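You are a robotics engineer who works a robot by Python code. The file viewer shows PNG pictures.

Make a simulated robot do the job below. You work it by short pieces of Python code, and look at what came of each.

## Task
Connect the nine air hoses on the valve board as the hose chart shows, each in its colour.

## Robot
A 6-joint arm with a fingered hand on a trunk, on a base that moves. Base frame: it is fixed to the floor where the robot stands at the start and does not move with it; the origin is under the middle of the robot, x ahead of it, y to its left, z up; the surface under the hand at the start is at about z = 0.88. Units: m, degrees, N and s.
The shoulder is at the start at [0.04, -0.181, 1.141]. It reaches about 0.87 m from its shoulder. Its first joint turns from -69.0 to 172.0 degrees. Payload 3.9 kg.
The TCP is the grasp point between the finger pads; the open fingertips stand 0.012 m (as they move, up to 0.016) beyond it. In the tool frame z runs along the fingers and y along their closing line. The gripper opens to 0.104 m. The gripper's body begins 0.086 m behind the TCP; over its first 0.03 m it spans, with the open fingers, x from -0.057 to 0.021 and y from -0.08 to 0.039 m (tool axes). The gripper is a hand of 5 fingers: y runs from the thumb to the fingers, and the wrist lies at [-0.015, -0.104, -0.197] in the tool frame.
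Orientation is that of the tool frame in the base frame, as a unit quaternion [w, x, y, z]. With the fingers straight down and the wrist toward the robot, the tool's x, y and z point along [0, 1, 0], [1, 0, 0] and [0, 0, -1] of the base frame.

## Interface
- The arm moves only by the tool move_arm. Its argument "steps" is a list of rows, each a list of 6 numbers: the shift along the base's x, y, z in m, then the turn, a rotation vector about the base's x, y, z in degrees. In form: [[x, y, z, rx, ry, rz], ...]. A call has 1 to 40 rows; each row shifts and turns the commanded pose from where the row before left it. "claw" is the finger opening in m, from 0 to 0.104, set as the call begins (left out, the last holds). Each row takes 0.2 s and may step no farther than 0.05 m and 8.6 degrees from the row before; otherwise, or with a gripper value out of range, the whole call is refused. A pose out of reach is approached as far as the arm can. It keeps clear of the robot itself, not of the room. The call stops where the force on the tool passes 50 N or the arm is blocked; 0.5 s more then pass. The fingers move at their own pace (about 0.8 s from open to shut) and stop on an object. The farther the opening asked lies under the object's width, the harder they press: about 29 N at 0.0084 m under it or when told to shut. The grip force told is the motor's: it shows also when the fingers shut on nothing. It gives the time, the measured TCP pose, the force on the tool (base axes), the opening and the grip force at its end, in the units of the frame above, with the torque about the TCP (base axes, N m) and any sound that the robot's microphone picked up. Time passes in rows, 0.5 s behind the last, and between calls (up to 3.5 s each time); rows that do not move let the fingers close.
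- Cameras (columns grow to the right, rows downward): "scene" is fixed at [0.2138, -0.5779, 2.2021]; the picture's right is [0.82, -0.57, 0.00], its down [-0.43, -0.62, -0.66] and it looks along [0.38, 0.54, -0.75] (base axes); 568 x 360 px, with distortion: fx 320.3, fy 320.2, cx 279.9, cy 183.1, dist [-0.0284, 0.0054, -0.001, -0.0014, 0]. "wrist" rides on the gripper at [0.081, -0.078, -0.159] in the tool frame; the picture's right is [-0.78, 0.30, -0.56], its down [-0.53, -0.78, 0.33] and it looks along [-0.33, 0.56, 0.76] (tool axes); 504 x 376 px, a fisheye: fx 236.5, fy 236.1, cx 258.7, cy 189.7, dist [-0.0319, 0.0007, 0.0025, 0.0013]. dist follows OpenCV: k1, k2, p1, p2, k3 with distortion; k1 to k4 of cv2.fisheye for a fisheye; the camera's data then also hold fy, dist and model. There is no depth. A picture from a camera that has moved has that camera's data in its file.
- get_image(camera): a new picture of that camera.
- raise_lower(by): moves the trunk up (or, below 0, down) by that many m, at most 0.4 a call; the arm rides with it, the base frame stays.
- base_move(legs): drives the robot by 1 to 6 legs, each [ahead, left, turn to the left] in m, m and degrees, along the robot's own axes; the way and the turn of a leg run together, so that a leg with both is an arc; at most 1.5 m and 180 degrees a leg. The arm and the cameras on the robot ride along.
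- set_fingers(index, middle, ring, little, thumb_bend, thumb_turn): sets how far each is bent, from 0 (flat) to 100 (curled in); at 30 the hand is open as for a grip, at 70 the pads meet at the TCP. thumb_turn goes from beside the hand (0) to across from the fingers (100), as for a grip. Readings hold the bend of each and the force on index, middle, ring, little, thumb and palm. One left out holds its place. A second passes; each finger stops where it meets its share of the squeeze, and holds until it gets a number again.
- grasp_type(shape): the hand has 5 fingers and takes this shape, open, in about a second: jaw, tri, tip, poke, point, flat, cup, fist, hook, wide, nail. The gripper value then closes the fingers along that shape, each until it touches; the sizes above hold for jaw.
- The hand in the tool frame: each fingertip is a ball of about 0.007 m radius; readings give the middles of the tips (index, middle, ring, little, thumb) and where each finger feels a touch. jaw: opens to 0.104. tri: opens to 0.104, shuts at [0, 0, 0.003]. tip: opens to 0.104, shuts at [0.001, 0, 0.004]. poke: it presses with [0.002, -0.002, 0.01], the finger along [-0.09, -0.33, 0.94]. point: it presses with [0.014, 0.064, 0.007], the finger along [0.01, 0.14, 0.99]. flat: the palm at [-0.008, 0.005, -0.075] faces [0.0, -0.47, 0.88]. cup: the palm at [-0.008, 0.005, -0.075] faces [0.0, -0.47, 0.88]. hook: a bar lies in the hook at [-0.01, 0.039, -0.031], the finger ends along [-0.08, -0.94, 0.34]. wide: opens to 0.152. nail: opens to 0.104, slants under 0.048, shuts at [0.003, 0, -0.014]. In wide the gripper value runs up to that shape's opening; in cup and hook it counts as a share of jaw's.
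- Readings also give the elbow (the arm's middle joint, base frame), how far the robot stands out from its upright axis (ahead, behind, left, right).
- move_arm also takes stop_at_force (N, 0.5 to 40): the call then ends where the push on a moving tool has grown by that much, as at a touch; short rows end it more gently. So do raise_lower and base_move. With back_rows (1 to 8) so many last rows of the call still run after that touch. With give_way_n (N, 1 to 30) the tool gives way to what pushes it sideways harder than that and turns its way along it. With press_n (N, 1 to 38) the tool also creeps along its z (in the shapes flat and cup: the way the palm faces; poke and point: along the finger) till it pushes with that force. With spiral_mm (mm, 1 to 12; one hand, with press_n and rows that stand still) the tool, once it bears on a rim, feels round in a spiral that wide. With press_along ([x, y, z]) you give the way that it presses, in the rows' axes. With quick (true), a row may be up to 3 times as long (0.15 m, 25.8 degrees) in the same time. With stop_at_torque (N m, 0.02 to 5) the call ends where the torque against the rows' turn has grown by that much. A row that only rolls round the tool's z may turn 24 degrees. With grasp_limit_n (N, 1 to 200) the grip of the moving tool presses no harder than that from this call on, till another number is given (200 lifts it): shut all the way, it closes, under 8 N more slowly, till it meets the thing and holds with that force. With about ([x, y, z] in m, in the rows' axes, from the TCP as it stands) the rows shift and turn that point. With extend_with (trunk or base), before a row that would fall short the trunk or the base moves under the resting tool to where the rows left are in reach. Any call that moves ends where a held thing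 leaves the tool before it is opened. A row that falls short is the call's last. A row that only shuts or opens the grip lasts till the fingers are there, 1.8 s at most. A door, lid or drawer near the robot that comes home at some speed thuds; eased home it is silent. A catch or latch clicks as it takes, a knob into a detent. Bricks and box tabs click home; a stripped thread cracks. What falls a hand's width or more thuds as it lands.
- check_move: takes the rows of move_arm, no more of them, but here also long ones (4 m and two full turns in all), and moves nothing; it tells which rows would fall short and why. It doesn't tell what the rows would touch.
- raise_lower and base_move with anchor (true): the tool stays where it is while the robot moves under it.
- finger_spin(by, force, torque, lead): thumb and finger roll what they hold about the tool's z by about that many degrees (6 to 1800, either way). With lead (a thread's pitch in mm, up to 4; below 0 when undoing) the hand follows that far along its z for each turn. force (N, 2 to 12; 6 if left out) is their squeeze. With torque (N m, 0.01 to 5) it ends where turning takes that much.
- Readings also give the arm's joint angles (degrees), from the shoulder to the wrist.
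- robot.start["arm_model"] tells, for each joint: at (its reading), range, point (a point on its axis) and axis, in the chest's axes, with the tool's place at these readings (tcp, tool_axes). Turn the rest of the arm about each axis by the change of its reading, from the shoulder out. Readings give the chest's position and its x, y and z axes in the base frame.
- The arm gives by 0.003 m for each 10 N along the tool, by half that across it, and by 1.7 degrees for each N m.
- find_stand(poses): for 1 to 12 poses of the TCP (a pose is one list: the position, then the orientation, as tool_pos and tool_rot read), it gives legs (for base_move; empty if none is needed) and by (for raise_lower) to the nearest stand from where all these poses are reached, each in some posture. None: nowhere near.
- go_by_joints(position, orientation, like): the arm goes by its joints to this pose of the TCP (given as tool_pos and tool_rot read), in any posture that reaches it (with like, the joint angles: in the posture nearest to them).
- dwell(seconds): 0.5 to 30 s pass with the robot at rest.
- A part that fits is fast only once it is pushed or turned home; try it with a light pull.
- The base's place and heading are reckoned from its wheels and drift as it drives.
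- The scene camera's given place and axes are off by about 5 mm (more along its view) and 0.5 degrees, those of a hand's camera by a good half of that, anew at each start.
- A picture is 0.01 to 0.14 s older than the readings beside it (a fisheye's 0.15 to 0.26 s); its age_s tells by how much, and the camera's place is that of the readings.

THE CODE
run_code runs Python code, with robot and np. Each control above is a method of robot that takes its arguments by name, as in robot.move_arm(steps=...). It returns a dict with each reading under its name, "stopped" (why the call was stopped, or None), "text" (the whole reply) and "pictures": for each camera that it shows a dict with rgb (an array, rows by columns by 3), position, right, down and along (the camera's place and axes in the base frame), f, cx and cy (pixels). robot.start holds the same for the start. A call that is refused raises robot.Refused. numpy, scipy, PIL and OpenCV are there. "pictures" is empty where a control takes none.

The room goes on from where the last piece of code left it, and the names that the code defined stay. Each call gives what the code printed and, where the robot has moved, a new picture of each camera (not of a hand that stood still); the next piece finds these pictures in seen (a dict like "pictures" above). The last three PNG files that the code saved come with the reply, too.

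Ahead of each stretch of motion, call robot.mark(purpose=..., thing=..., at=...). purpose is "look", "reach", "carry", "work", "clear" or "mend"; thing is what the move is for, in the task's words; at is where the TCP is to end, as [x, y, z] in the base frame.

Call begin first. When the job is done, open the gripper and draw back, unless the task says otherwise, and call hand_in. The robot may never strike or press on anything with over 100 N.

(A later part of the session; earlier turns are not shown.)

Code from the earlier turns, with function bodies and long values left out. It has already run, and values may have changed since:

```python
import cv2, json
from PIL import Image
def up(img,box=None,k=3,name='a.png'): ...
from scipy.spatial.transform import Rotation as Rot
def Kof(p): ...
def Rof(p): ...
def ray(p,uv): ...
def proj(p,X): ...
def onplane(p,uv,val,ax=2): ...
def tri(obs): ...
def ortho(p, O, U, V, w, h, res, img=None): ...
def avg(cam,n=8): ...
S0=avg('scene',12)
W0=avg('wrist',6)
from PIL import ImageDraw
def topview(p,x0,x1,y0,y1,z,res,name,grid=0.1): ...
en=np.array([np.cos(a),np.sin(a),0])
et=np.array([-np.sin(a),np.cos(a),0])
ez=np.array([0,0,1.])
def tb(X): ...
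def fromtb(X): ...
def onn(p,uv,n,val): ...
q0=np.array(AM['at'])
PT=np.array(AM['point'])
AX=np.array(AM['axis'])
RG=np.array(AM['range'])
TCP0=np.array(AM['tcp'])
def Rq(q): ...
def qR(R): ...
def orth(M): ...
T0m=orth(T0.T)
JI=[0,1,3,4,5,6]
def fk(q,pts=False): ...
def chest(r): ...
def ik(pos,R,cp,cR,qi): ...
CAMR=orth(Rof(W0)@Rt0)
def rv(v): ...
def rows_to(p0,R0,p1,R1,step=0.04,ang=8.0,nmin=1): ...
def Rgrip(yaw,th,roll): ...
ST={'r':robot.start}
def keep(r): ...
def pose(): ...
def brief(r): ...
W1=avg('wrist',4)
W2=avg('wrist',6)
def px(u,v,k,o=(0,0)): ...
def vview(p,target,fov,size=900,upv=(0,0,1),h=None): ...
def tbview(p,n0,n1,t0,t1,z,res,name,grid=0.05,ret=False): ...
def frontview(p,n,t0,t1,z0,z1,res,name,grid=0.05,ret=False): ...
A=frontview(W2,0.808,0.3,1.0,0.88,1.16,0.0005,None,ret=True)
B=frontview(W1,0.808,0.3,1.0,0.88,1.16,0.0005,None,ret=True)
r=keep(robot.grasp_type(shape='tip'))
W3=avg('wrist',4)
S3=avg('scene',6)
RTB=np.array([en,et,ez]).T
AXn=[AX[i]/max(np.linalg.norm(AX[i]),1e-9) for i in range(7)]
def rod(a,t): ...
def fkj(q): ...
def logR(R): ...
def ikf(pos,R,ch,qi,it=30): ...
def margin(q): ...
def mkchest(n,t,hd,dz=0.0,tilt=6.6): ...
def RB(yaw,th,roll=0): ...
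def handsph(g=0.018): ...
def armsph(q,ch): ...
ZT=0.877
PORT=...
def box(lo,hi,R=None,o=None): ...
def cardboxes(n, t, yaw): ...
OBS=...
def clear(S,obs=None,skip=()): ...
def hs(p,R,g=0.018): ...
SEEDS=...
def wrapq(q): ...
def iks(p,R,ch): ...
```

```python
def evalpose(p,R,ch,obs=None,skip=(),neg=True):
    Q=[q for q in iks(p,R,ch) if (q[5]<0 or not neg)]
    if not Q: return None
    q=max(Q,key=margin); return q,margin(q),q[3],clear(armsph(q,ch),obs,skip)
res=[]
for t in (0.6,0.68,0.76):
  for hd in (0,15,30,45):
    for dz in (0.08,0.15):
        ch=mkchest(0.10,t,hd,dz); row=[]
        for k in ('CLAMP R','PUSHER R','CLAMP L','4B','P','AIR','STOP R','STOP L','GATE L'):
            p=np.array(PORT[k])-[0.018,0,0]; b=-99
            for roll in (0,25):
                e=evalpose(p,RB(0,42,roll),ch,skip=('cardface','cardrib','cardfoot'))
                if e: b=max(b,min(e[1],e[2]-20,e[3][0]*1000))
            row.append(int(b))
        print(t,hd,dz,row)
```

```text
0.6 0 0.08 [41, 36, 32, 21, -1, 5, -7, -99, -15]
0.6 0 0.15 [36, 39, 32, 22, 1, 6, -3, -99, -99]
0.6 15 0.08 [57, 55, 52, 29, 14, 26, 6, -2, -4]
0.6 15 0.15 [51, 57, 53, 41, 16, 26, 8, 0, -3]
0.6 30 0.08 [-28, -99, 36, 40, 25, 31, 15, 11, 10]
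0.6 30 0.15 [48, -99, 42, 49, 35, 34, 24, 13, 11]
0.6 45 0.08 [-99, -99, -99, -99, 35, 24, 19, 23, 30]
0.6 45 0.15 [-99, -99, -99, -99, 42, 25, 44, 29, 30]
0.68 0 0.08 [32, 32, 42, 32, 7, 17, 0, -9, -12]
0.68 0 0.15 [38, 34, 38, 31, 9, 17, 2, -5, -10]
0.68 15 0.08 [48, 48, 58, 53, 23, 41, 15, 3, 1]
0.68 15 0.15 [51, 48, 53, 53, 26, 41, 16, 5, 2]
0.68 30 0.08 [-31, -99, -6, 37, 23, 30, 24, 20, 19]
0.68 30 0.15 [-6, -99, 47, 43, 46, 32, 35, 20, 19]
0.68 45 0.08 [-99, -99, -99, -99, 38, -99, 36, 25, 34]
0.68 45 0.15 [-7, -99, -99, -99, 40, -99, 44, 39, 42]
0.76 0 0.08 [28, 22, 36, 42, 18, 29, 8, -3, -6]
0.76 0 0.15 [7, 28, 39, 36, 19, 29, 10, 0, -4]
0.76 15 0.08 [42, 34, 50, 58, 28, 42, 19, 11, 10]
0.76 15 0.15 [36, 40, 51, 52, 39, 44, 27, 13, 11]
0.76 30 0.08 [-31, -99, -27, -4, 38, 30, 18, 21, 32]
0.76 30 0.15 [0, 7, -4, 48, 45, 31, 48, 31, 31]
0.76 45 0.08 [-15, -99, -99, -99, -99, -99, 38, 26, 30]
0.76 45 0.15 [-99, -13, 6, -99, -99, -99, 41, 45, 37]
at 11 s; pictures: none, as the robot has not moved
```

```python
p,R=pose(); print(R.T@(W3['position']-p),np.degrees(logR(orth(Rof(W3)@R)@CAMR.T)))
print(W2['position'],W3['position'],W1['position'])
for t,hd,dz in ((0.42,0,0.1),(0.42,0,0.15),(0.48,0,0.1),(0.45,10,0.1),(0.38,0,0.12)):
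    ch=mkchest(0.10,t,hd,dz)
    for th,yaw in ((30,-20),(30,-45),(40,-45)):
        row=[]
        for p in ((0.731,0.459,0.92),(0.725,0.286,0.92),(0.90,0.19,0.92),(0.91,0.14,0.92)):
            e=evalpose(p,RB(yaw,th),ch); row.append(None if e is None else (round(e[1]),round(e[2]),e[3][0],clear(hs(p,RB(yaw,th),0.04))[:2]))
        print(t,hd,dz,th,yaw,row)
```

```text
[ 0.08286382 -0.07682901 -0.16152817] [-0.07222684 -0.06666793  0.07032109]
[0.3614 0.2535 1.2338] [0.361  0.2523 1.2356] [ 0.3764 -0.1085  1.2329]
0.42 0 0.1 30 -20 [(-7, 82, 0.103, (0.033, 'table')), (18, 95, 0.059, (0.033, 'table')), None, None]
0.42 0 0.1 30 -45 [(-14, 75, 0.122, (0.033, 'table')), (7, 94, 0.07, (0.033, 'table')), None, None]
0.42 0 0.1 40 -45 [(-17, 75, 0.121, (0.033, 'table')), (3, 95, 0.075, (0.033, 'table')), (21, 33, 0.054, (-0.016, 'board')), None]
0.42 0 0.15 30 -20 [(-5, 77, 0.139, (0.033, 'table')), (18, 90, 0.101, (0.033, 'table')), None, None]
0.42 0 0.15 30 -45 [(-12, 70, 0.142, (0.033, 'table')), (8, 89, 0.11, (0.033, 'table')), None, None]
0.42 0 0.15 40 -45 [(-14, 69, 0.131, (0.033, 'table')), (5, 90, 0.107, (0.033, 'table')), None, None]
0.48 0 0.1 30 -20 [(0, 88, 0.083, (0.033, 'table')), (28, 95, 0.059, (0.033, 'table')), None, None]
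0.48 0 0.1 30 -45 [(-8, 83, 0.104, (0.033, 'table')), (18, 96, 0.06, (0.033, 'table')), None, None]
0.48 0 0.1 40 -45 [(-12, 83, 0.105, (0.033, 'table')), (13, 98, 0.064, (0.033, 'table')), (26, 28, 0.052, (-0.016, 'board')), None]
0.45 10 0.1 30 -20 [(8, 95, 0.062, (0.033, 'table')), (33, 105, 0.049, (0.033, 'table')), None, None]
0.45 10 0.1 30 -45 [(-1, 89, 0.084, (0.033, 'table')), (27, 104, 0.046, (0.033, 'table')), (38, 43, 0.053, (-0.008, 'board')), (17, 19, 0.069, (0.033, 'table'))]
0.45 10 0.1 40 -45 [(-5, 88, 0.089, (0.033, 'table')), (22, 105, 0.051, (0.033, 'table')), (36, 52, 0.054, (-0.016, 'board')), (41, 43, 0.074, (0.033, 'table'))]
0.38 0 0.12 30 -20 [(-11, 75, 0.131, (0.033, 'table')), (11, 92, 0.081, (0.033, 'table')), None, None]
0.38 0 0.12 30 -45 [(-16, 67, 0.143, (0.033, 'table')), (2, 90, 0.097, (0.033, 'table')), None, None]
0.38 0 0.12 40 -45 [(-19, 66, 0.132, (0.033, 'table')), (-2, 91, 0.098, (0.033, 'table')), (18, 27, 0.056, (-0.016, 'board')), None]
at 11 s; pictures: none, as the robot has not moved
```

```python
for t,hd,dz in ((0.46,15,0.12),(0.5,15,0.12),(0.45,20,0.12),(0.5,10,0.12)):
    ch=mkchest(0.10,t,hd,dz)
    for th,yaw in ((30,-10),(35,-25),(35,-40)):
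        row=[]
        for p in ((0.731,0.459,0.92),(0.725,0.286,0.92),(0.875,0.135,0.92),(0.835,0.195,0.92)):
            e=evalpose(p,RB(yaw,th),ch); row.append(None if e is None else (round(e[1]),round(e[2]),e[3][0],clear(hs(p,RB(yaw,th),0.04),skip=('table',))[:2]))
        print(t,hd,dz,th,yaw,row)
```

```text
0.46 15 0.12 30 -10 [(21, 98, 0.056, (0.06, 'cylR')), (40, 104, 0.085, (0.066, 'cylR')), None, (41, 62, 0.114, (0.019, 'board'))]
0.46 15 0.12 35 -25 [(12, 99, 0.071, (0.061, 'cylR')), (35, 109, 0.076, (0.067, 'cylR')), (50, 52, 0.109, (0.055, 'board')), (52, 76, 0.102, (0.018, 'board'))]
0.46 15 0.12 35 -40 [(6, 95, 0.084, (0.058, 'cylR')), (36, 108, 0.067, (0.064, 'cylR')), (53, 60, 0.112, (0.045, 'board')), (49, 79, 0.086, (0.012, 'board'))]
0.5 15 0.12 30 -10 [(28, 101, 0.051, (0.06, 'cylR')), (42, 102, 0.107, (0.066, 'cylR')), None, (41, 55, 0.11, (0.019, 'board'))]
0.5 15 0.12 35 -25 [(19, 103, 0.062, (0.061, 'cylR')), (35, 109, 0.095, (0.067, 'cylR')), (39, 41, 0.104, (0.055, 'board')), (54, 73, 0.107, (0.018, 'board'))]
0.5 15 0.12 35 -40 [(12, 99, 0.072, (0.058, 'cylR')), (35, 109, 0.077, (0.064, 'cylR')), (52, 54, 0.11, (0.045, 'board')), (54, 77, 0.097, (0.012, 'board'))]
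0.45 20 0.12 30 -10 [(27, 102, 0.046, (0.06, 'cylR')), (36, 108, 0.084, (0.066, 'cylR')), None, (45, 69, 0.102, (0.019, 'board'))]
0.45 20 0.12 35 -25 [(17, 103, 0.06, (0.061, 'cylR')), (31, 113, 0.086, (0.067, 'cylR')), (57, 60, 0.104, (0.055, 'board')), (56, 82, 0.087, (0.018, 'board'))]
0.45 20 0.12 35 -40 [(11, 98, 0.072, (0.058, 'cylR')), (32, 112, 0.068, (0.064, 'cylR')), (60, 66, 0.104, (0.045, 'board')), (56, 84, 0.087, (0.012, 'board'))]
0.5 10 0.12 30 -10 [(20, 96, 0.061, (0.06, 'cylR')), (38, 99, 0.089, (0.066, 'cylR')), None, (40, 47, 0.108, (0.019, 'board'))]
0.5 10 0.12 35 -25 [(12, 99, 0.073, (0.061, 'cylR')), (39, 105, 0.081, (0.067, 'cylR')), (21, 23, 0.098, (0.055, 'board')), (51, 67, 0.104, (0.018, 'board'))]
0.5 10 0.12 35 -40 [(6, 95, 0.085, (0.058, 'cylR')), (37, 105, 0.071, (0.064, 'cylR')), (44, 46, 0.109, (0.045, 'board')), (46, 72, 0.099, (0.012, 'board'))]
at 11 s; pictures: none, as the robot has not moved
```

```python
def base_tb():
    x,y,h=ST['r']['robot x, y, heading']; b=tb([x,y,0]); return np.array([b[0],b[1],h-6.3])
def leg_to(n,t,hd,frm=None):
    b=base_tb() if frm is None else np.array(frm,float)
    d=np.array([n-b[0],t-b[1]]); dh=hd-b[2]; h=np.radians(b[2])
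    d=np.array([np.cos(h)*d[0]+np.sin(h)*d[1],-np.sin(h)*d[0]+np.cos(h)*d[1]])
    a_=np.radians(dh)
    if abs(a_)>1e-4:
        M=np.array([[np.sin(a_),-(1-np.cos(a_))],[1-np.cos(a_),np.sin(a_)]])/a_; d=np.linalg.solve(M,d)
    return [float(d[0]),float(d[1]),float(dh)]
def chest_tb():
    c,R=chest(ST['r']); return RTB.T@c,RTB.T@R
def pose_tb():
    p,R=pose(); return RTB.T@p,RTB.T@R
print(base_tb(),leg_to(0.095,0.48,18),pose_tb()[0])
robot.mark(purpose='reach',thing='loose spacer in front of the valve board',at=[0.676,0.536,0.92])
r=keep(robot.raise_lower(by=0.12)); print(r['text'])
```

```text
[ 0.01454715  0.32587163 -0.4       ] [0.10352955458410251, 0.1406093202471291, 18.4] [0.56867922 0.21911965 1.1607    ]
time_s: 13.2
tool_pos: [0.5416, 0.2823, 1.2806]
tool_rot: [0.154, 0.428, 0.836, 0.305]
wrist_force: [0.2, 0.2, 0.8]
torque: [0.02, 0.05, 0.05]
finger_gap: 0.0979
grip_force: 0.2
shape: tip
bend: [31.0, 93.0, 95.0, 96.0, 30.0, 97.0]
finger forces: [0.0, 0.0, 0.1, 0.1, 0.0, 0.1]
fingertips: [[0.0005, 0.0586, 0.0024], [-0.0084, -0.0042, -0.0464], [-0.0249, -0.007, -0.0564], [-0.0361, -0.0087, -0.0618], [0.0003, -0.0598, 0.0009]]
joint angles: [51.1, -7.0, 0.0, 122.8, 23.2, -98.5, -7.0]
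elbow: [0.2748, 0.2084, 1.077]
trunk travel left (down, up): [-0.37, 0.087]
robot x, y, heading: [-0.0213, 0.3255, 5.9]
stands out: [0.609, 0.284, 0.284, 0.284]
chest position: [-0.0463, 0.3178, 1.2671]
chest axes: [[0.9948, 0.0989, -0.0227], [-0.0989, 0.9951, 0.0017], [0.0227, 0.0005, 0.9997]]
at 13 s; pictures: scene, wrist
```

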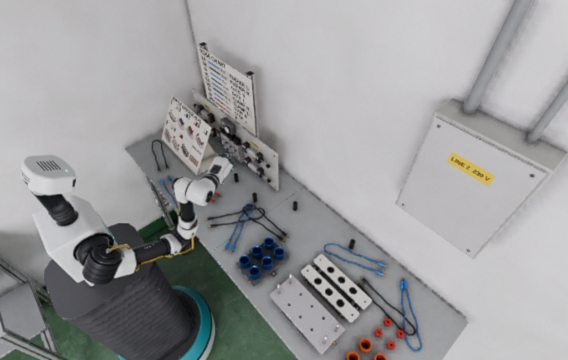

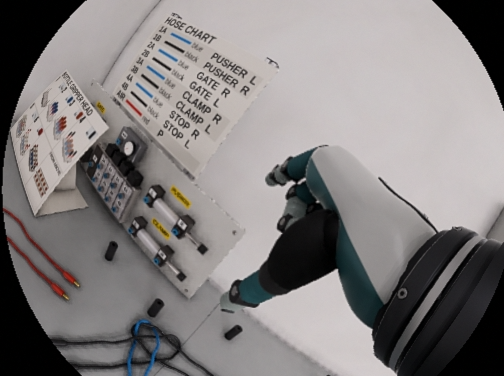

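```python
W4=avg('wrist',6); S4=avg('scene',6)
def overlay(p,Xs,box=None,k=4,name='a.png',cols=None,rad=2,labels=None):
    im=p['rgb']; o=(0,0)
    if box: im=im[box[1]:box[3],box[0]:box[2]]; o=box[:2]
    I=Image.fromarray(cv2.resize(im,None,fx=k,fy=k,interpolation=cv2.INTER_CUBIC)); d=ImageDraw.Draw(I)
    for j,X in enumerate(Xs):
        c=(cols or ['yellow','cyan','magenta','lime','red','white'])[j%len(cols or range(6))]
        for i,(u,v) in enumerate(proj(p,X)):
            u=(u-o[0]+.5)*k-.5;v=(v-o[1]+.5)*k-.5; d.ellipse([u-rad,v-rad,u+rad,v+rad],outline=c)
            if labels and j==0: d.text((u+4,v),labels[i],fill=c)
    if name: I.save(name)
    return I
b=base_tb(); an=np.radians(np.arange(0,360,6))
circ=lambda z,r_: fromtb(np.c_[b[0]+r_*np.cos(an),b[1]+r_*np.sin(an),np.full(len(an),z)])
overlay(S4,[circ(0.2,0.284),circ(0.88,0.284),circ(0.88,0.2)],(0,130,260,360),5,'a.png')
V=vview(W4,fromtb([0.87,0.64,1.3]),60,1100,h=900); Image.fromarray(V['rgb']).save('b.png')
```

```text
at 19 s; pictures: a.png, b.png
```

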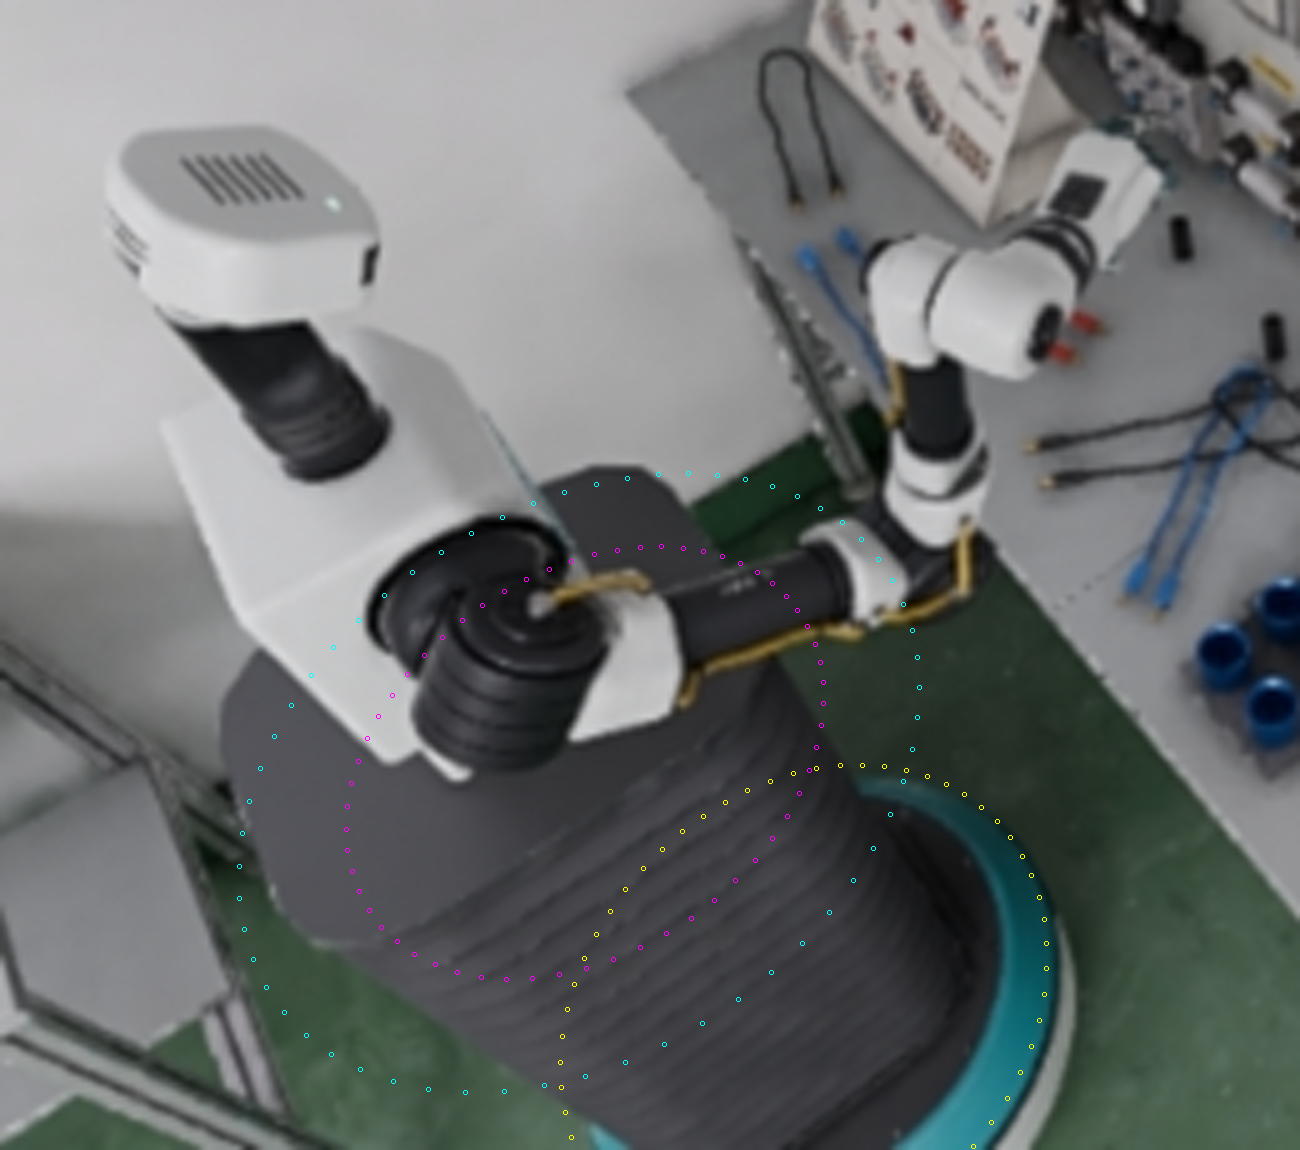

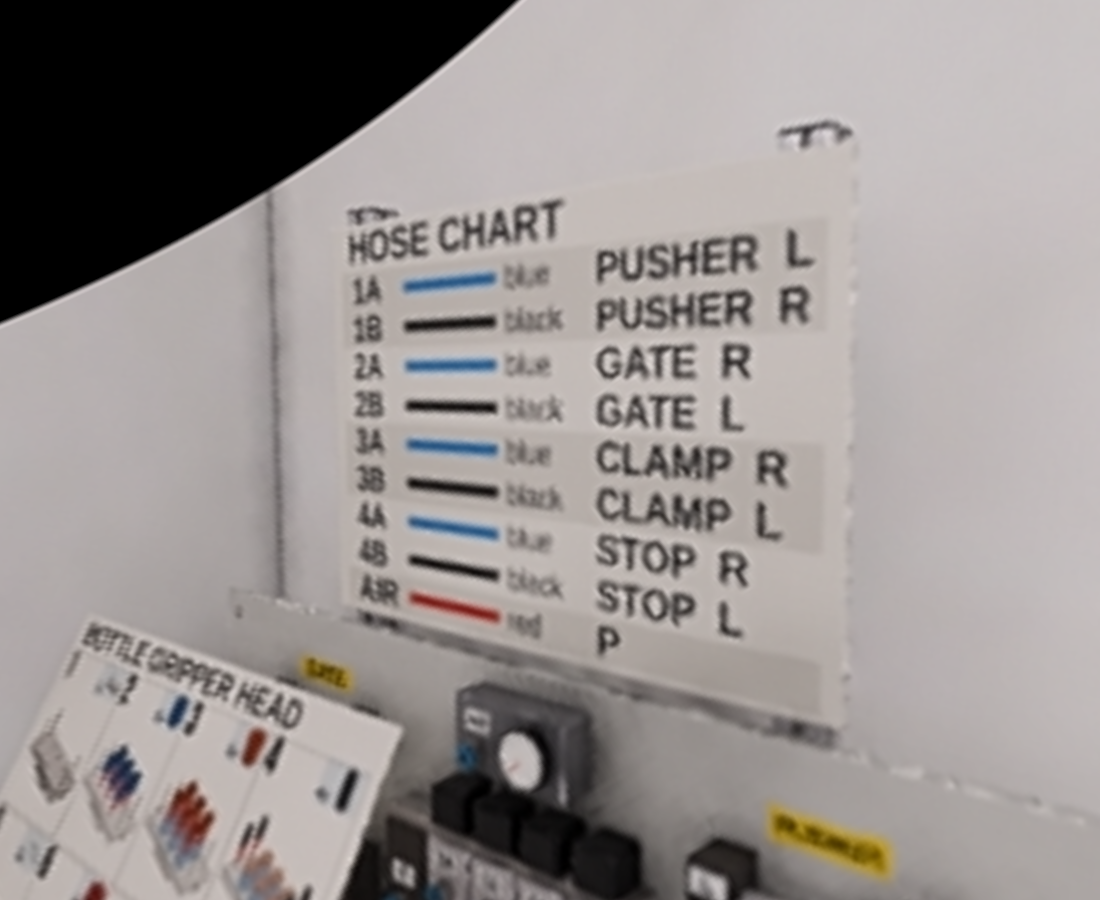

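```python
def mkchest(n,t,hd,dz=0.12):
    off=-0.025*dz/0.12; h=np.radians(hd)
    return np.array([n+off*np.cos(h),t+off*np.sin(h)-0.005,1.1445+dz*1.02]),rv([0,0,hd])@rv([0,6.6-5.3*dz/0.12,0])
ch=mkchest(0.095,0.46,20)
for th,yaw in ((35,-25),(38,-35)):
    print([ (lambda e:None if e is None else (round(e[1]),round(e[2]),e[3][0],clear(hs(p,RB(yaw,th),0.04),skip=('table',))[:2]))(evalpose(p,RB(yaw,th),ch)) for p in ((0.731,0.459,0.92),(0.725,0.286,0.92),(0.885,0.165,0.92),(0.815,0.175,0.92))])
r=keep(robot.base_move(legs=[leg_to(0.095,0.46,20)])); brief(r); print(base_tb(),pose_tb()[0])
W5=avg('wrist',6)
up(W5['rgb'],None,3,'a.png')
```

```text
[(19, 96, 0.075, (0.061, 'cylR')), (38, 106, 0.092, (0.067, 'cylR')), (40, 42, 0.102, (0.023, 'board')), (57, 77, 0.094, (0.046, 'board'))]
[(14, 93, 0.082, (0.062, 'cylR')), (38, 106, 0.079, (0.068, 'cylR')), (51, 53, 0.097, (0.015, 'board')), (59, 81, 0.093, (0.043, 'board'))]
{'stopped': None, 'time_s': 23.7, 'tool_pos': [0.5823, 0.6242, 1.2832], 'wrist_force': [0.1, -0.8, 0.6], 'torque': [-0.01, -0.04, 0.0], 'finger_gap': 0.0979, 'grip_force': 0.1, 'finger forces': [0.0, 0.0, 0.0, 0.1, 0.1, 0.0], 'joint angles': [51.3, -6.9, 0.0, 122.9, 23.2, -98.6, -6.9], 'robot x, y, heading': [0.043, 0.4606, 26.5]}
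{}
[ 0.09328394  0.45309984 20.2       ] [0.64727962 0.55653214 1.2832    ]
at 26 s; pictures: scene, wrist, a.png
```

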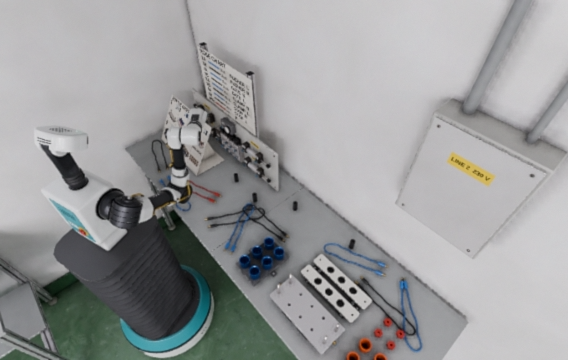

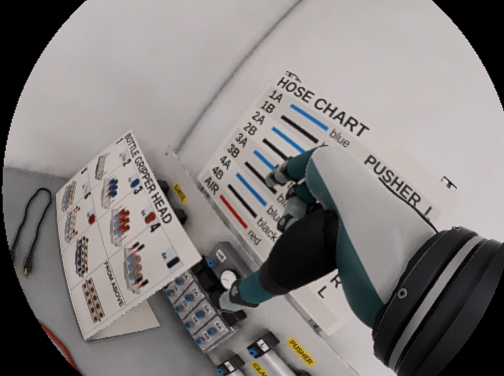

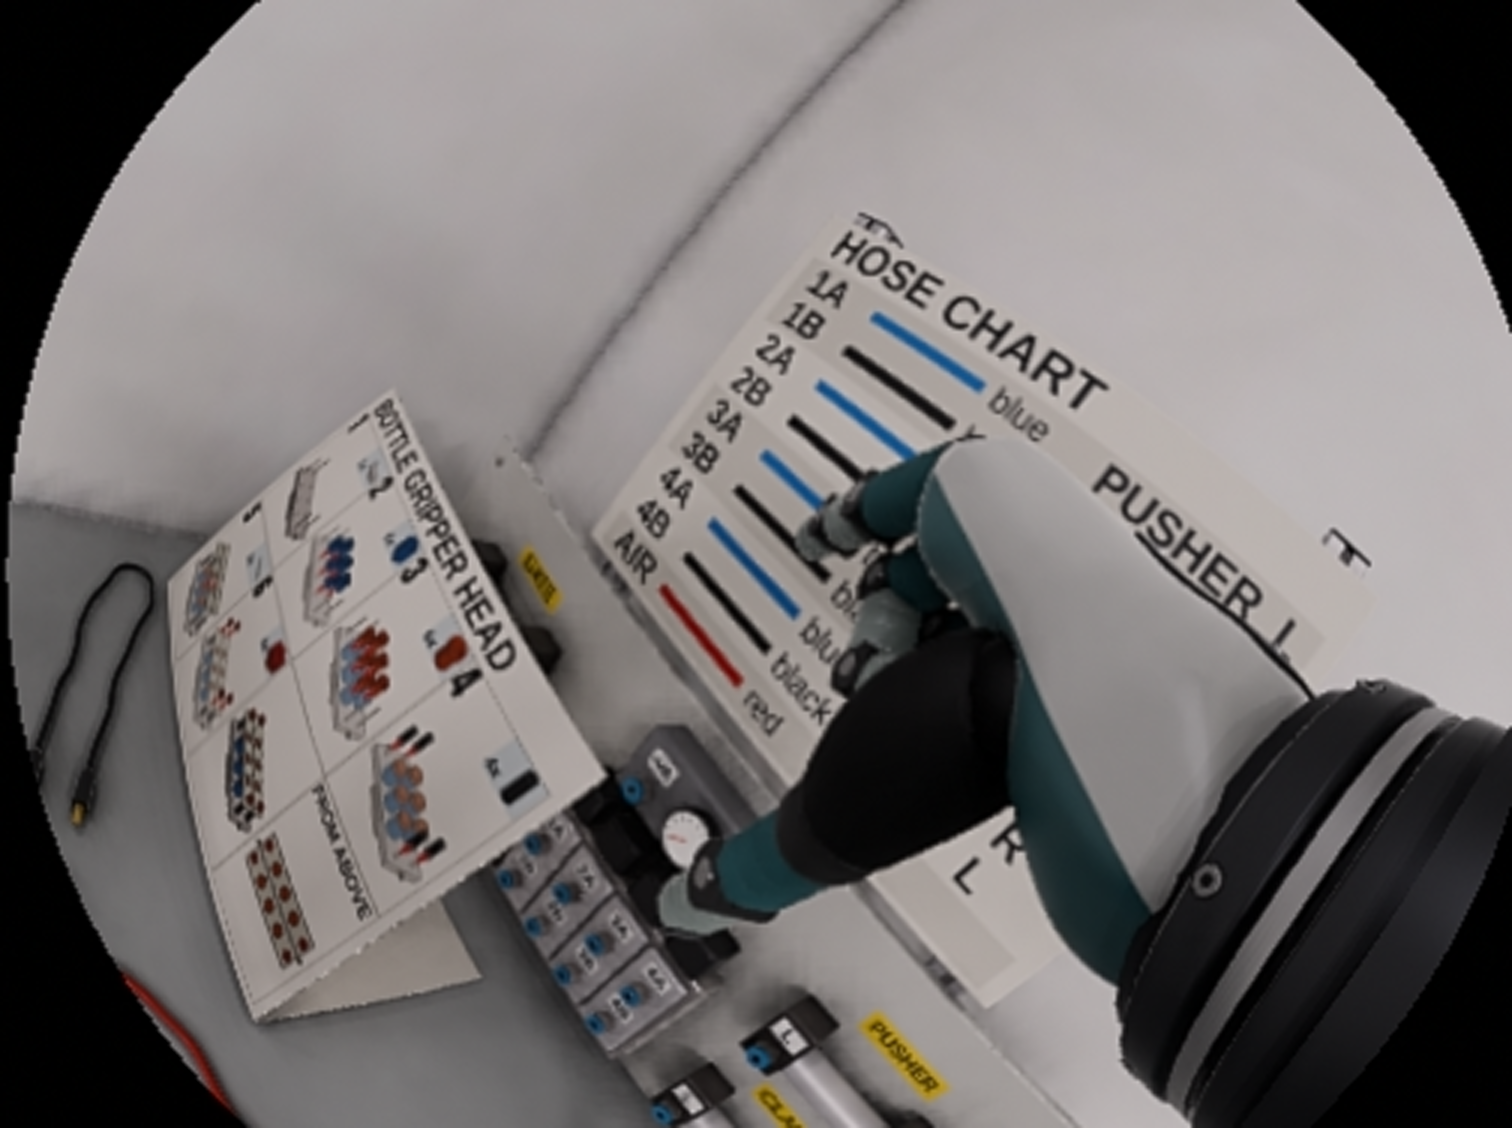

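```python
from scipy.spatial.transform import Slerp
from scipy.interpolate import PchipInterpolator
CMD={}
def resync():
    p,R=pose_tb(); CMD['p']=p;CMD['R']=R
resync()
def plan(wps,step=0.04,ang=8.0,ease=True,frm=None):
    """wps: list of (p,R) in tb; smooth path through them; returns list of poses"""
    P=[np.array((frm or (CMD['p'],CMD['R']))[0],float)]+[np.array(w[0],float) for w in wps]
    Rs=[(frm or (CMD['p'],CMD['R']))[1]]+[w[1] for w in wps]
    s=[0]
    for i in range(1,len(P)):
        s.append(s[-1]+max(np.linalg.norm(P[i]-P[i-1])/step,np.degrees(np.linalg.norm(logR(Rs[i]@Rs[i-1].T)))/ang,1e-3))
    fp=PchipInterpolator(s,np.array(P)) if len(P)>2 else (lambda u:P[0]+(P[1]-P[0])*(np.array(u)/s[1])[:,None])
    fr=Slerp(s,Rot.from_matrix(np.array(Rs)))
    u=np.linspace(0,s[-1],400); pp=fp(u); rr=fr(u)
    dl=np.maximum(np.linalg.norm(np.diff(pp,axis=0),axis=1)/step,np.degrees((rr[1:]*rr[:-1].inv()).magnitude())/ang)+1e-9
    L=np.r_[0,np.cumsum(dl)]
    n=int(np.ceil(L[-1]-1e-6)); n=max(n,1)
    w=np.ones(n)
    if ease and n>=2:
        n+=1; w=np.ones(n); w[0]=0.6; w[-1]=0.4
    l=np.cumsum(w)/w.sum()*L[-1]; uu=np.clip(np.interp(l,L,u),0,s[-1])
    return list(zip(fp(uu),fr(uu).as_matrix()))
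def torows(poses,frm=None):
    p,R=frm or (CMD['p'],CMD['R']); rows=[]
    for p1,R1 in poses:
        rows.append([float(x) for x in np.r_[RTB@(p1-p),RTB@np.degrees(logR(R1@R.T))]]); p,R=p1,R1
    return rows
def audit(poses,g=0.018,skip=(),verbose=True,ch=None,q=None):
    ch=ch or chest_tb(); q=np.array(ST['r']['joint angles'],float) if q is None else q
    wm=(99,);wa=(9,);wh=(9,);we=0;jump=0
    for i,(p,R) in enumerate(poses):
        q1,e=ikf(p,R,ch,q); jump=max(jump,np.abs(q1-q).max()); q=q1; we=max(we,e)
        m=margin(q)
        if m<wm[0]: wm=(round(m),i,q[JI].round(0).astype(int).tolist())
        a_=clear(armsph(q,ch),skip=skip); h_=clear(hs(p,R,g),skip=skip)
        if a_[0]<wa[0]: wa=a_+(i,)
        if h_[0]<wh[0]: wh=h_+(i,)
    if verbose: print('rows',len(poses),'ikerr %.3f jump %d'%(we,jump),'margin',wm,'arm',wa,'hand',wh,'end',q[JI].round(0).astype(int).tolist())
    return dict(e=we,m=wm[0],a=wa[0],h=wh[0],jump=jump,q=q)
def check(poses):
    t=robot.check_move(steps=torows(poses)[:40])['text'].split('\n'); return [x for x in t if not x.startswith('fingertips')]
LOG=[]
def run(poses,quiet=False,**kw):
    rows=torows(poses)+[[0.]*6]*kw.pop('hold',0)
    for i in range(0,len(rows),40):
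        r=keep(robot.move_arm(steps=rows[i:i+40],**kw))
        if r['stopped']: break
    pm,Rm=pose_tb()
    p1,R1=poses[-1] if poses else (CMD['p'],CMD['R'])
    err=pm-p1; er=np.degrees(logR(Rm@R1.T))
    if r['stopped'] or np.linalg.norm(err)>0.006 or 'press_n' in kw: resync()
    else:
        CMD['p']=p1+0.3*err; CMD['R']=rv(0.3*er)@R1
    LOG.append(r)
    if not quiet: show(r,err,er)
    return r
def show(r,err=None,er=None):
    pm,Rm=pose_tb()
    print('t',r['time_s'],'stop:',r['stopped'],'| tcp',pm.round(4),'err mm',None if err is None else (err*1000).round(1),None if er is None else er.round(1),'| F',(RTB.T@np.array(r['wrist_force'])).round(1),'gap',r['finger_gap'],'grip',r['grip_force'],'ff',r['finger forces'])
    ex={k:v for k,v in r.items() if k not in robot.start and not k.startswith('joints allow')}
    if ex: print('   ',ex)
def mark(purpose,thing,p): robot.mark(purpose=purpose,thing=thing,at=[float(x) for x in fromtb(p).round(3)])
Rs1=RB(-25,35)
pl=plan([((0.66,0.48,1.12),rv([0,0,-30])@rv([0,20,0])@CMD['R']),((0.715,0.465,0.98),Rs1)])
audit(pl,0.05); print(check(pl))
pl=plan([((0.715,0.465,0.98),Rs1)])
audit(pl,0.05); print(check(pl))
```

```text
rows 15 ikerr 0.000 jump 7 margin (16, 5, [28, -7, 125, 0, -88, 6]) arm (0.075, 'table', 2, 6) hand (0.077, 'cylR', 10, 14) end [28, -7, 103, 0, -81, -57]
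['every row is in reach']
rows 10 ikerr 0.000 jump 6 margin (16, 1, [47, -4, 122, 23, -99, -15]) arm (0.076, 'table', 2, 7) hand (0.077, 'cylR', 10, 9) end [28, -7, 103, 0, -81, -57]
['every row is in reach']
at 29 s; pictures: scene, wrist
```

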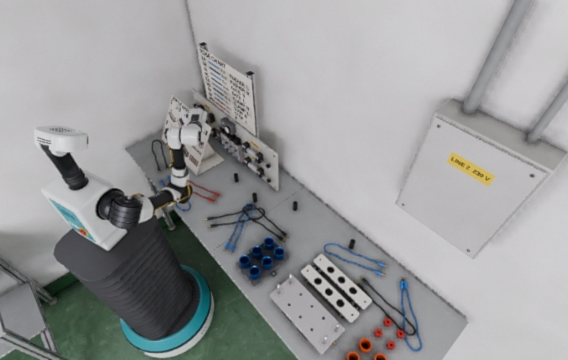

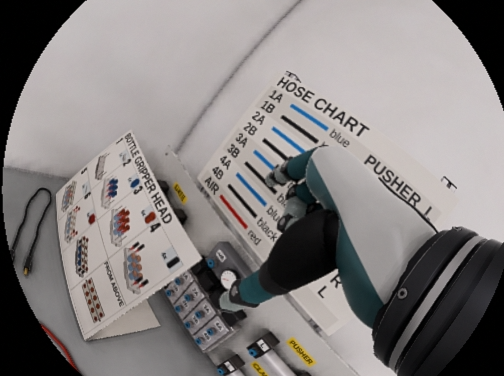

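```python
mark('reach','loose spacer in front of the valve board',(0.731,0.459,0.92))
r=run(pl,claw=0.05)
def wshot(n=5):
    p=avg('wrist',n); p['cmd']=(CMD['p'].copy(),CMD['R'].copy()); p['r']=ST['r']; SHOTS.append(p); return p
SHOTS=[]
W6=wshot()
print(r['fingertips'])
pm,Rm=pose(); print(Rm.T@(W6['position']-pm))
tips=pm+np.array(r['fingertips'])@Rm.T
overlay(W6,[fromtb(list(PORT.values())),tips,fromtb([[0.731,0.459,0.877],[0.731,0.459,0.93]])],None,3,'a.png',labels=list(PORT))
```

```text
t 32.1 stop: None | tcp [0.7152 0.4627 0.9785] err mm [ 0.2 -2.3 -1.5] [ 0.   0.1 -0. ] | F [-0.7 -0.4  0.4] gap 0.0502 grip 0.1 ff [0.0, 0.0, 0.0, 0.1, 0.0, 0.0]
[[-0.0007, 0.0323, 0.0039], [-0.0084, -0.0042, -0.0464], [-0.0246, -0.007, -0.0554], [-0.0368, -0.008, -0.0609], [-0.0006, -0.0335, 0.0031]]
[ 0.08048723 -0.07812598 -0.15885977]
at 32 s; pictures: scene, wrist, a.png
```

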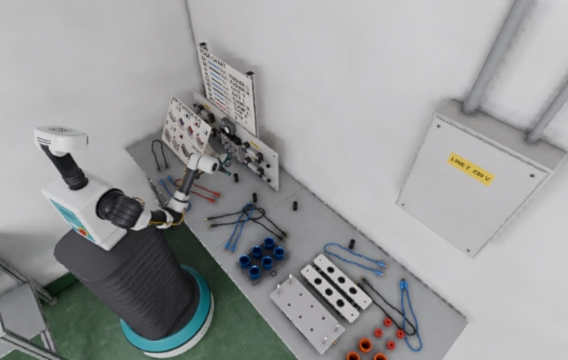

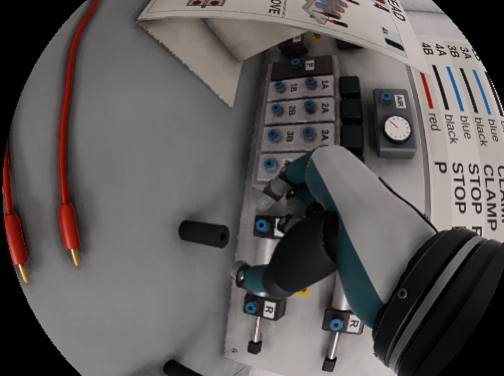

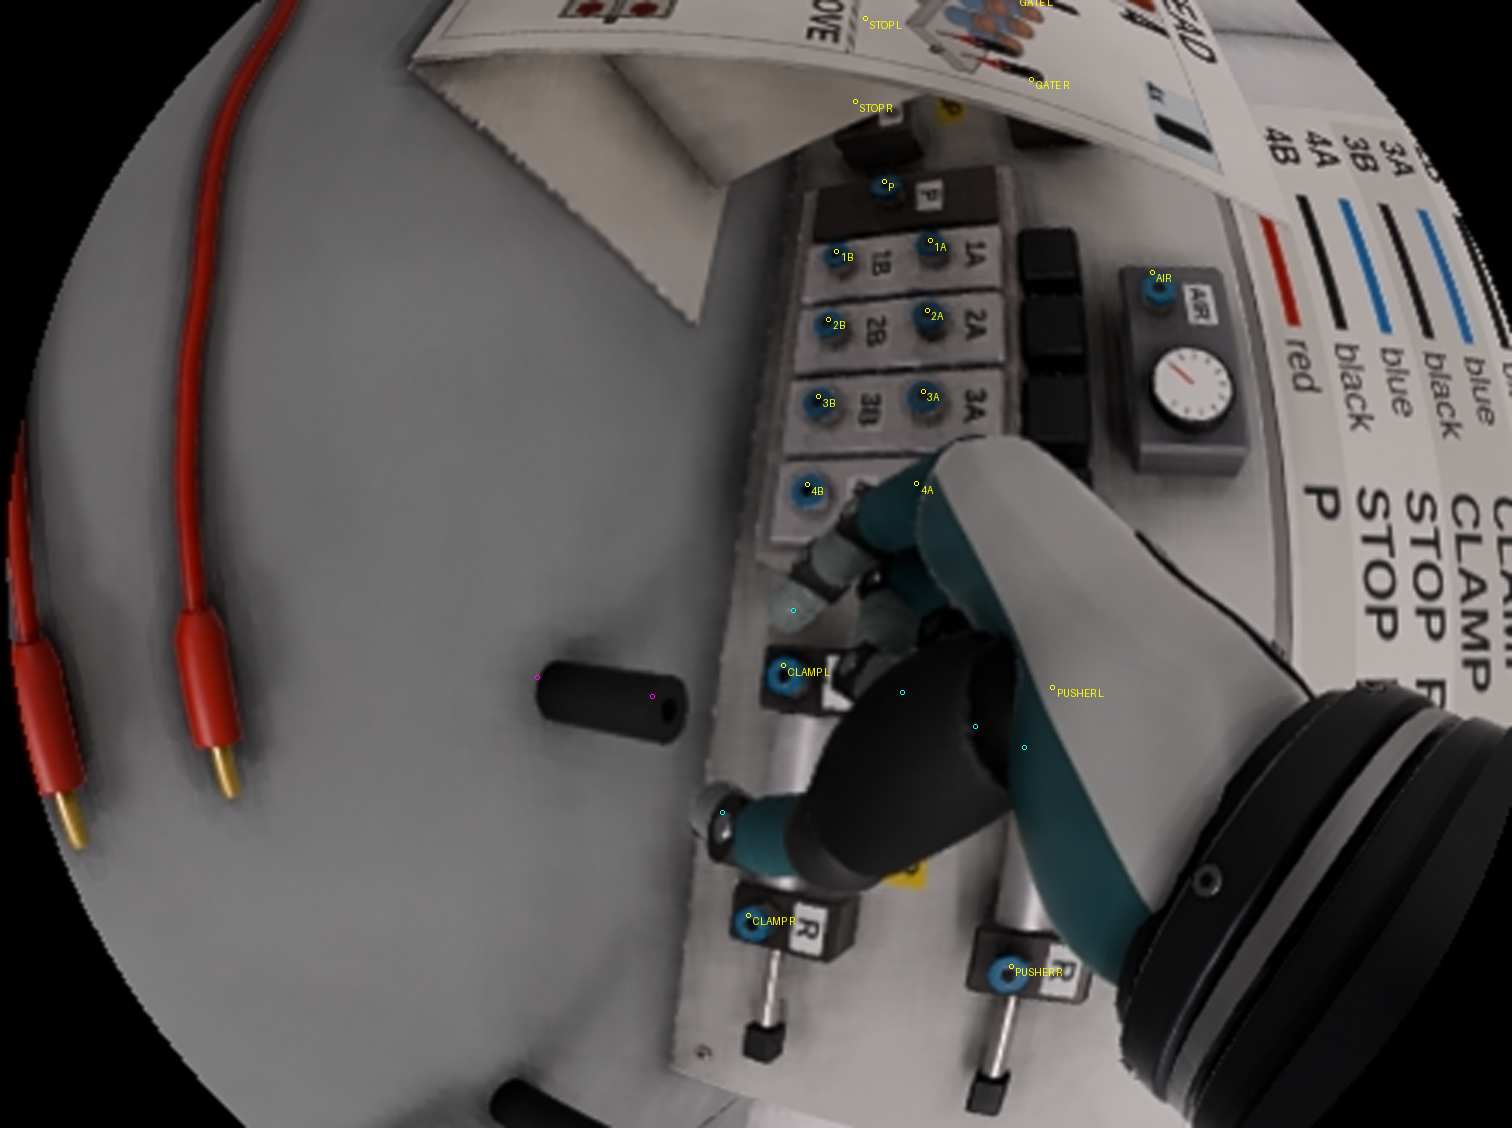

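```python
def blue_ring(p,uv0,rad=7,dark=False):
    """centre of a port: centroid of its blue collar"""
    im=p['rgb'].astype(float); u,v=uv0
    for it in range(4):
        u0,v0=int(round(u))-rad-1,int(round(v))-rad-1
        if u0<0 or v0<0 or u0+2*rad+3>im.shape[1] or v0+2*rad+3>im.shape[0]: return None
        sub=im[v0:v0+2*rad+3,u0:u0+2*rad+3]; yy,xx=np.mgrid[:sub.shape[0],:sub.shape[1]]
        w=np.clip((sub[...,2]-sub[...,0])/(sub.sum(2)+30)-0.08,0,0.12)*(np.hypot(xx+u0-u,yy+v0-v)<=rad)
        if w.sum()<0.3: return None
        u=u0+(w*xx).sum()/w.sum(); v=v0+(w*yy).sum()/w.sum()
    return np.array([u,v])
for z in (0.875,0.88,0.885):
    print(z,tb(onplane(W6,px(551,691,3),z)).round(4))
for z in (0.93,0.935,0.94):
    print(z,tb(onplane(W6,px(668,708,3),z)).round(4))
print([ (lambda o:(tb(o[0]).round(4),o[1]))(tri([(W6,px(668,708,3)),(W2,px(389,620,3))]))])
for k,a,b in (('CLAMP L',px(783,676,3),px(442,589,3)),('CLAMP R',px(750,923,3),px(529,686,3)),('PUSHER R',px(1007,974,3),px(602,575,3))):
    X,e=tri([(W6,a),(W2,b)]); print(k,tb(X).round(4),e)
up(W6['rgb'],(160,180,320,300),9,'a.png')
```

```text
0.875 [[0.7416 0.4547 0.875 ]]
0.88 [[0.7362 0.4548 0.88  ]]
0.885 [[0.7309 0.4549 0.885 ]]
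0.93 [[0.7411 0.4561 0.93  ]]
0.935 [[0.7335 0.4562 0.935 ]]
0.94 [[0.7259 0.4563 0.94  ]]
[(array([0.7283, 0.4566, 0.9411]), [array([2.37, 0.07]), array([-0.64,  0.82])])]
CLAMP L [0.8015 0.4756 0.9446] [array([ 1.26, -0.08]), array([-0.33,  0.56])]
CLAMP R [0.8054 0.3696 0.943 ] [array([ 0.95, -0.03]), array([-0.27,  0.45])]
PUSHER R [0.8028 0.3708 1.0507] [array([ 1.39, -0.43]), array([-0.22,  0.77])]
at 32 s; pictures: a.png
```

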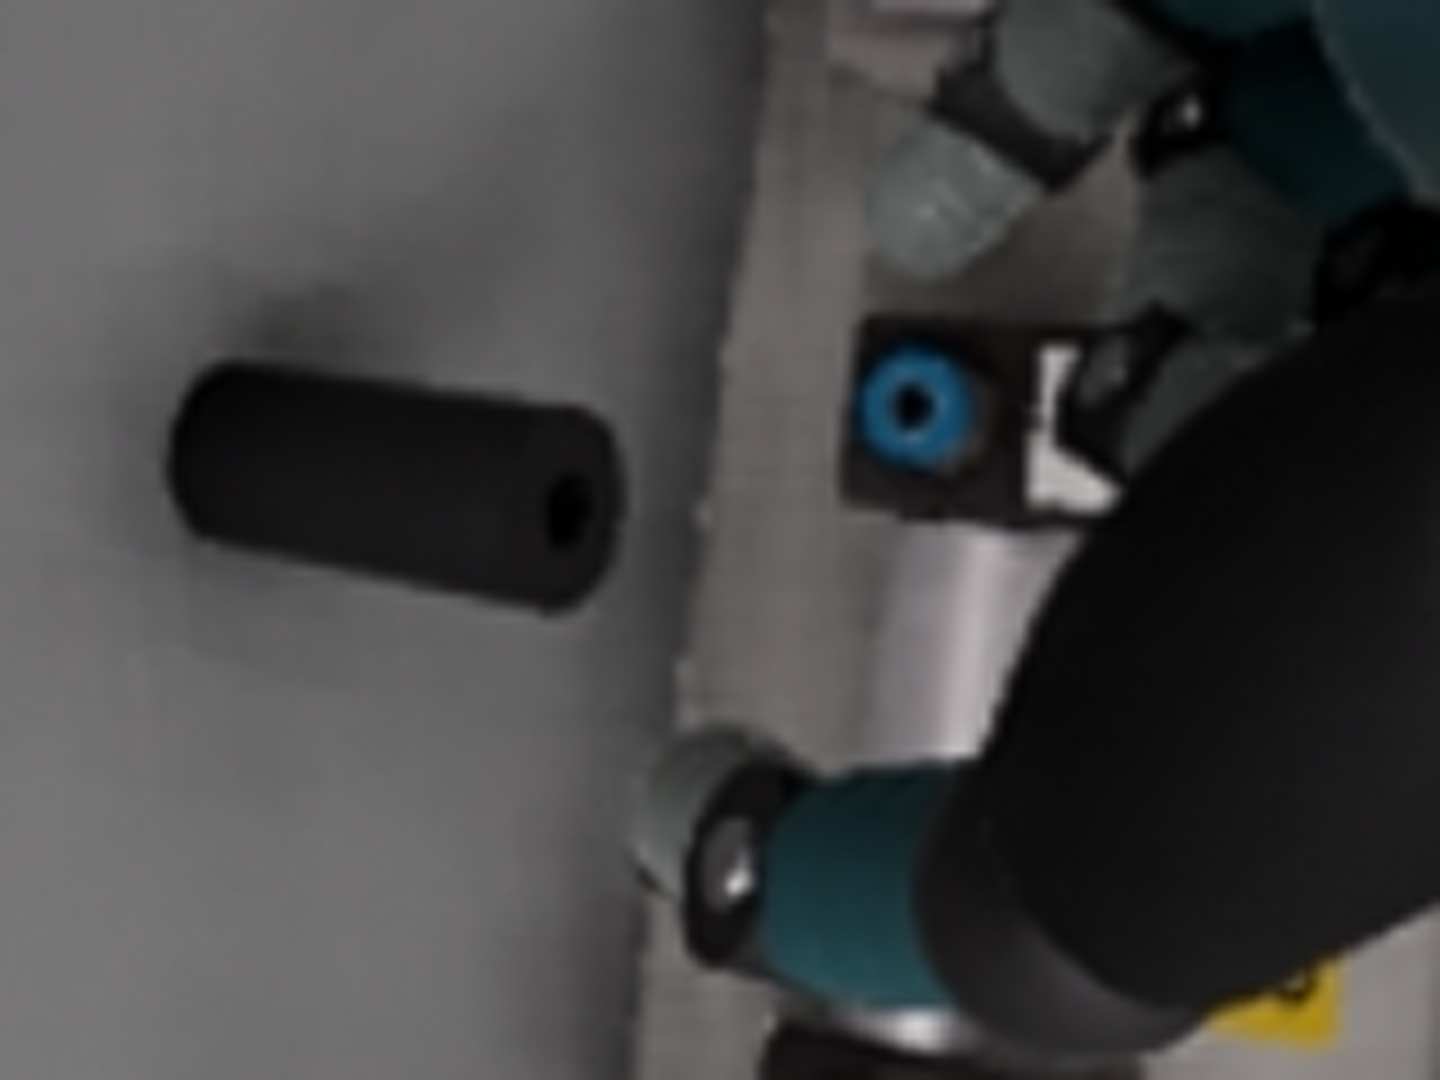

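```python
def portobs(p,names,corr=None):
    o={}
    for k in names:
        X=fromtb(PORT[k]); uv=proj(p,X)[0]; d=np.linalg.norm(X-p['position']); rad=int(np.ceil(0.011/d*236))+1
        c=blue_ring(p,uv,rad)
        if c is not None: o[k]=c
    return o
R9=['CLAMP L','CLAMP R','PUSHER L','PUSHER R']; V8=['1A','2A','3A','4A','1B','2B','3B','4B']
O={}
O['W1']=portobs(W1,R9+['3A','4A','3B','4B','AIR'])
O['W2']=portobs(W2,R9+V8+['P','AIR'])
O['W4']=portobs(W4,R9+V8+['AIR'])
O['W5']=portobs(W5,['CLAMP L','PUSHER L','AIR']+V8)
O['W6']=portobs(W6,['CLAMP L','CLAMP R','PUSHER R','AIR','P','1A','2A','3A','1B','2B','3B','4B'])
WS=dict(W0=W0,W1=W1,W2=W2,W4=W4,W5=W5,W6=W6)
ims=[]
for k in ('W2','W4','W5','W6'):
    p=WS[k]; uv=np.array(list(O[k].values())); c=uv.mean(0).astype(int)
    bx=(max(c[0]-90,0),max(min(c[1]-130,376-260),0)); bx=bx+(bx[0]+180,bx[1]+260)
    I=overlay(p,[p['position']+ray(p,uv)*0.3],bx,4,None,labels=list(O[k])); ims.append(np.array(I))
Image.fromarray(np.hstack(ims[:2])).save('a.png');Image.fromarray(np.hstack(ims[2:])).save('b.png')
up(S4['rgb'],(190,130,310,230),12,'c.png')
```

```text
at 32 s; pictures: a.png, b.png, c.png
```

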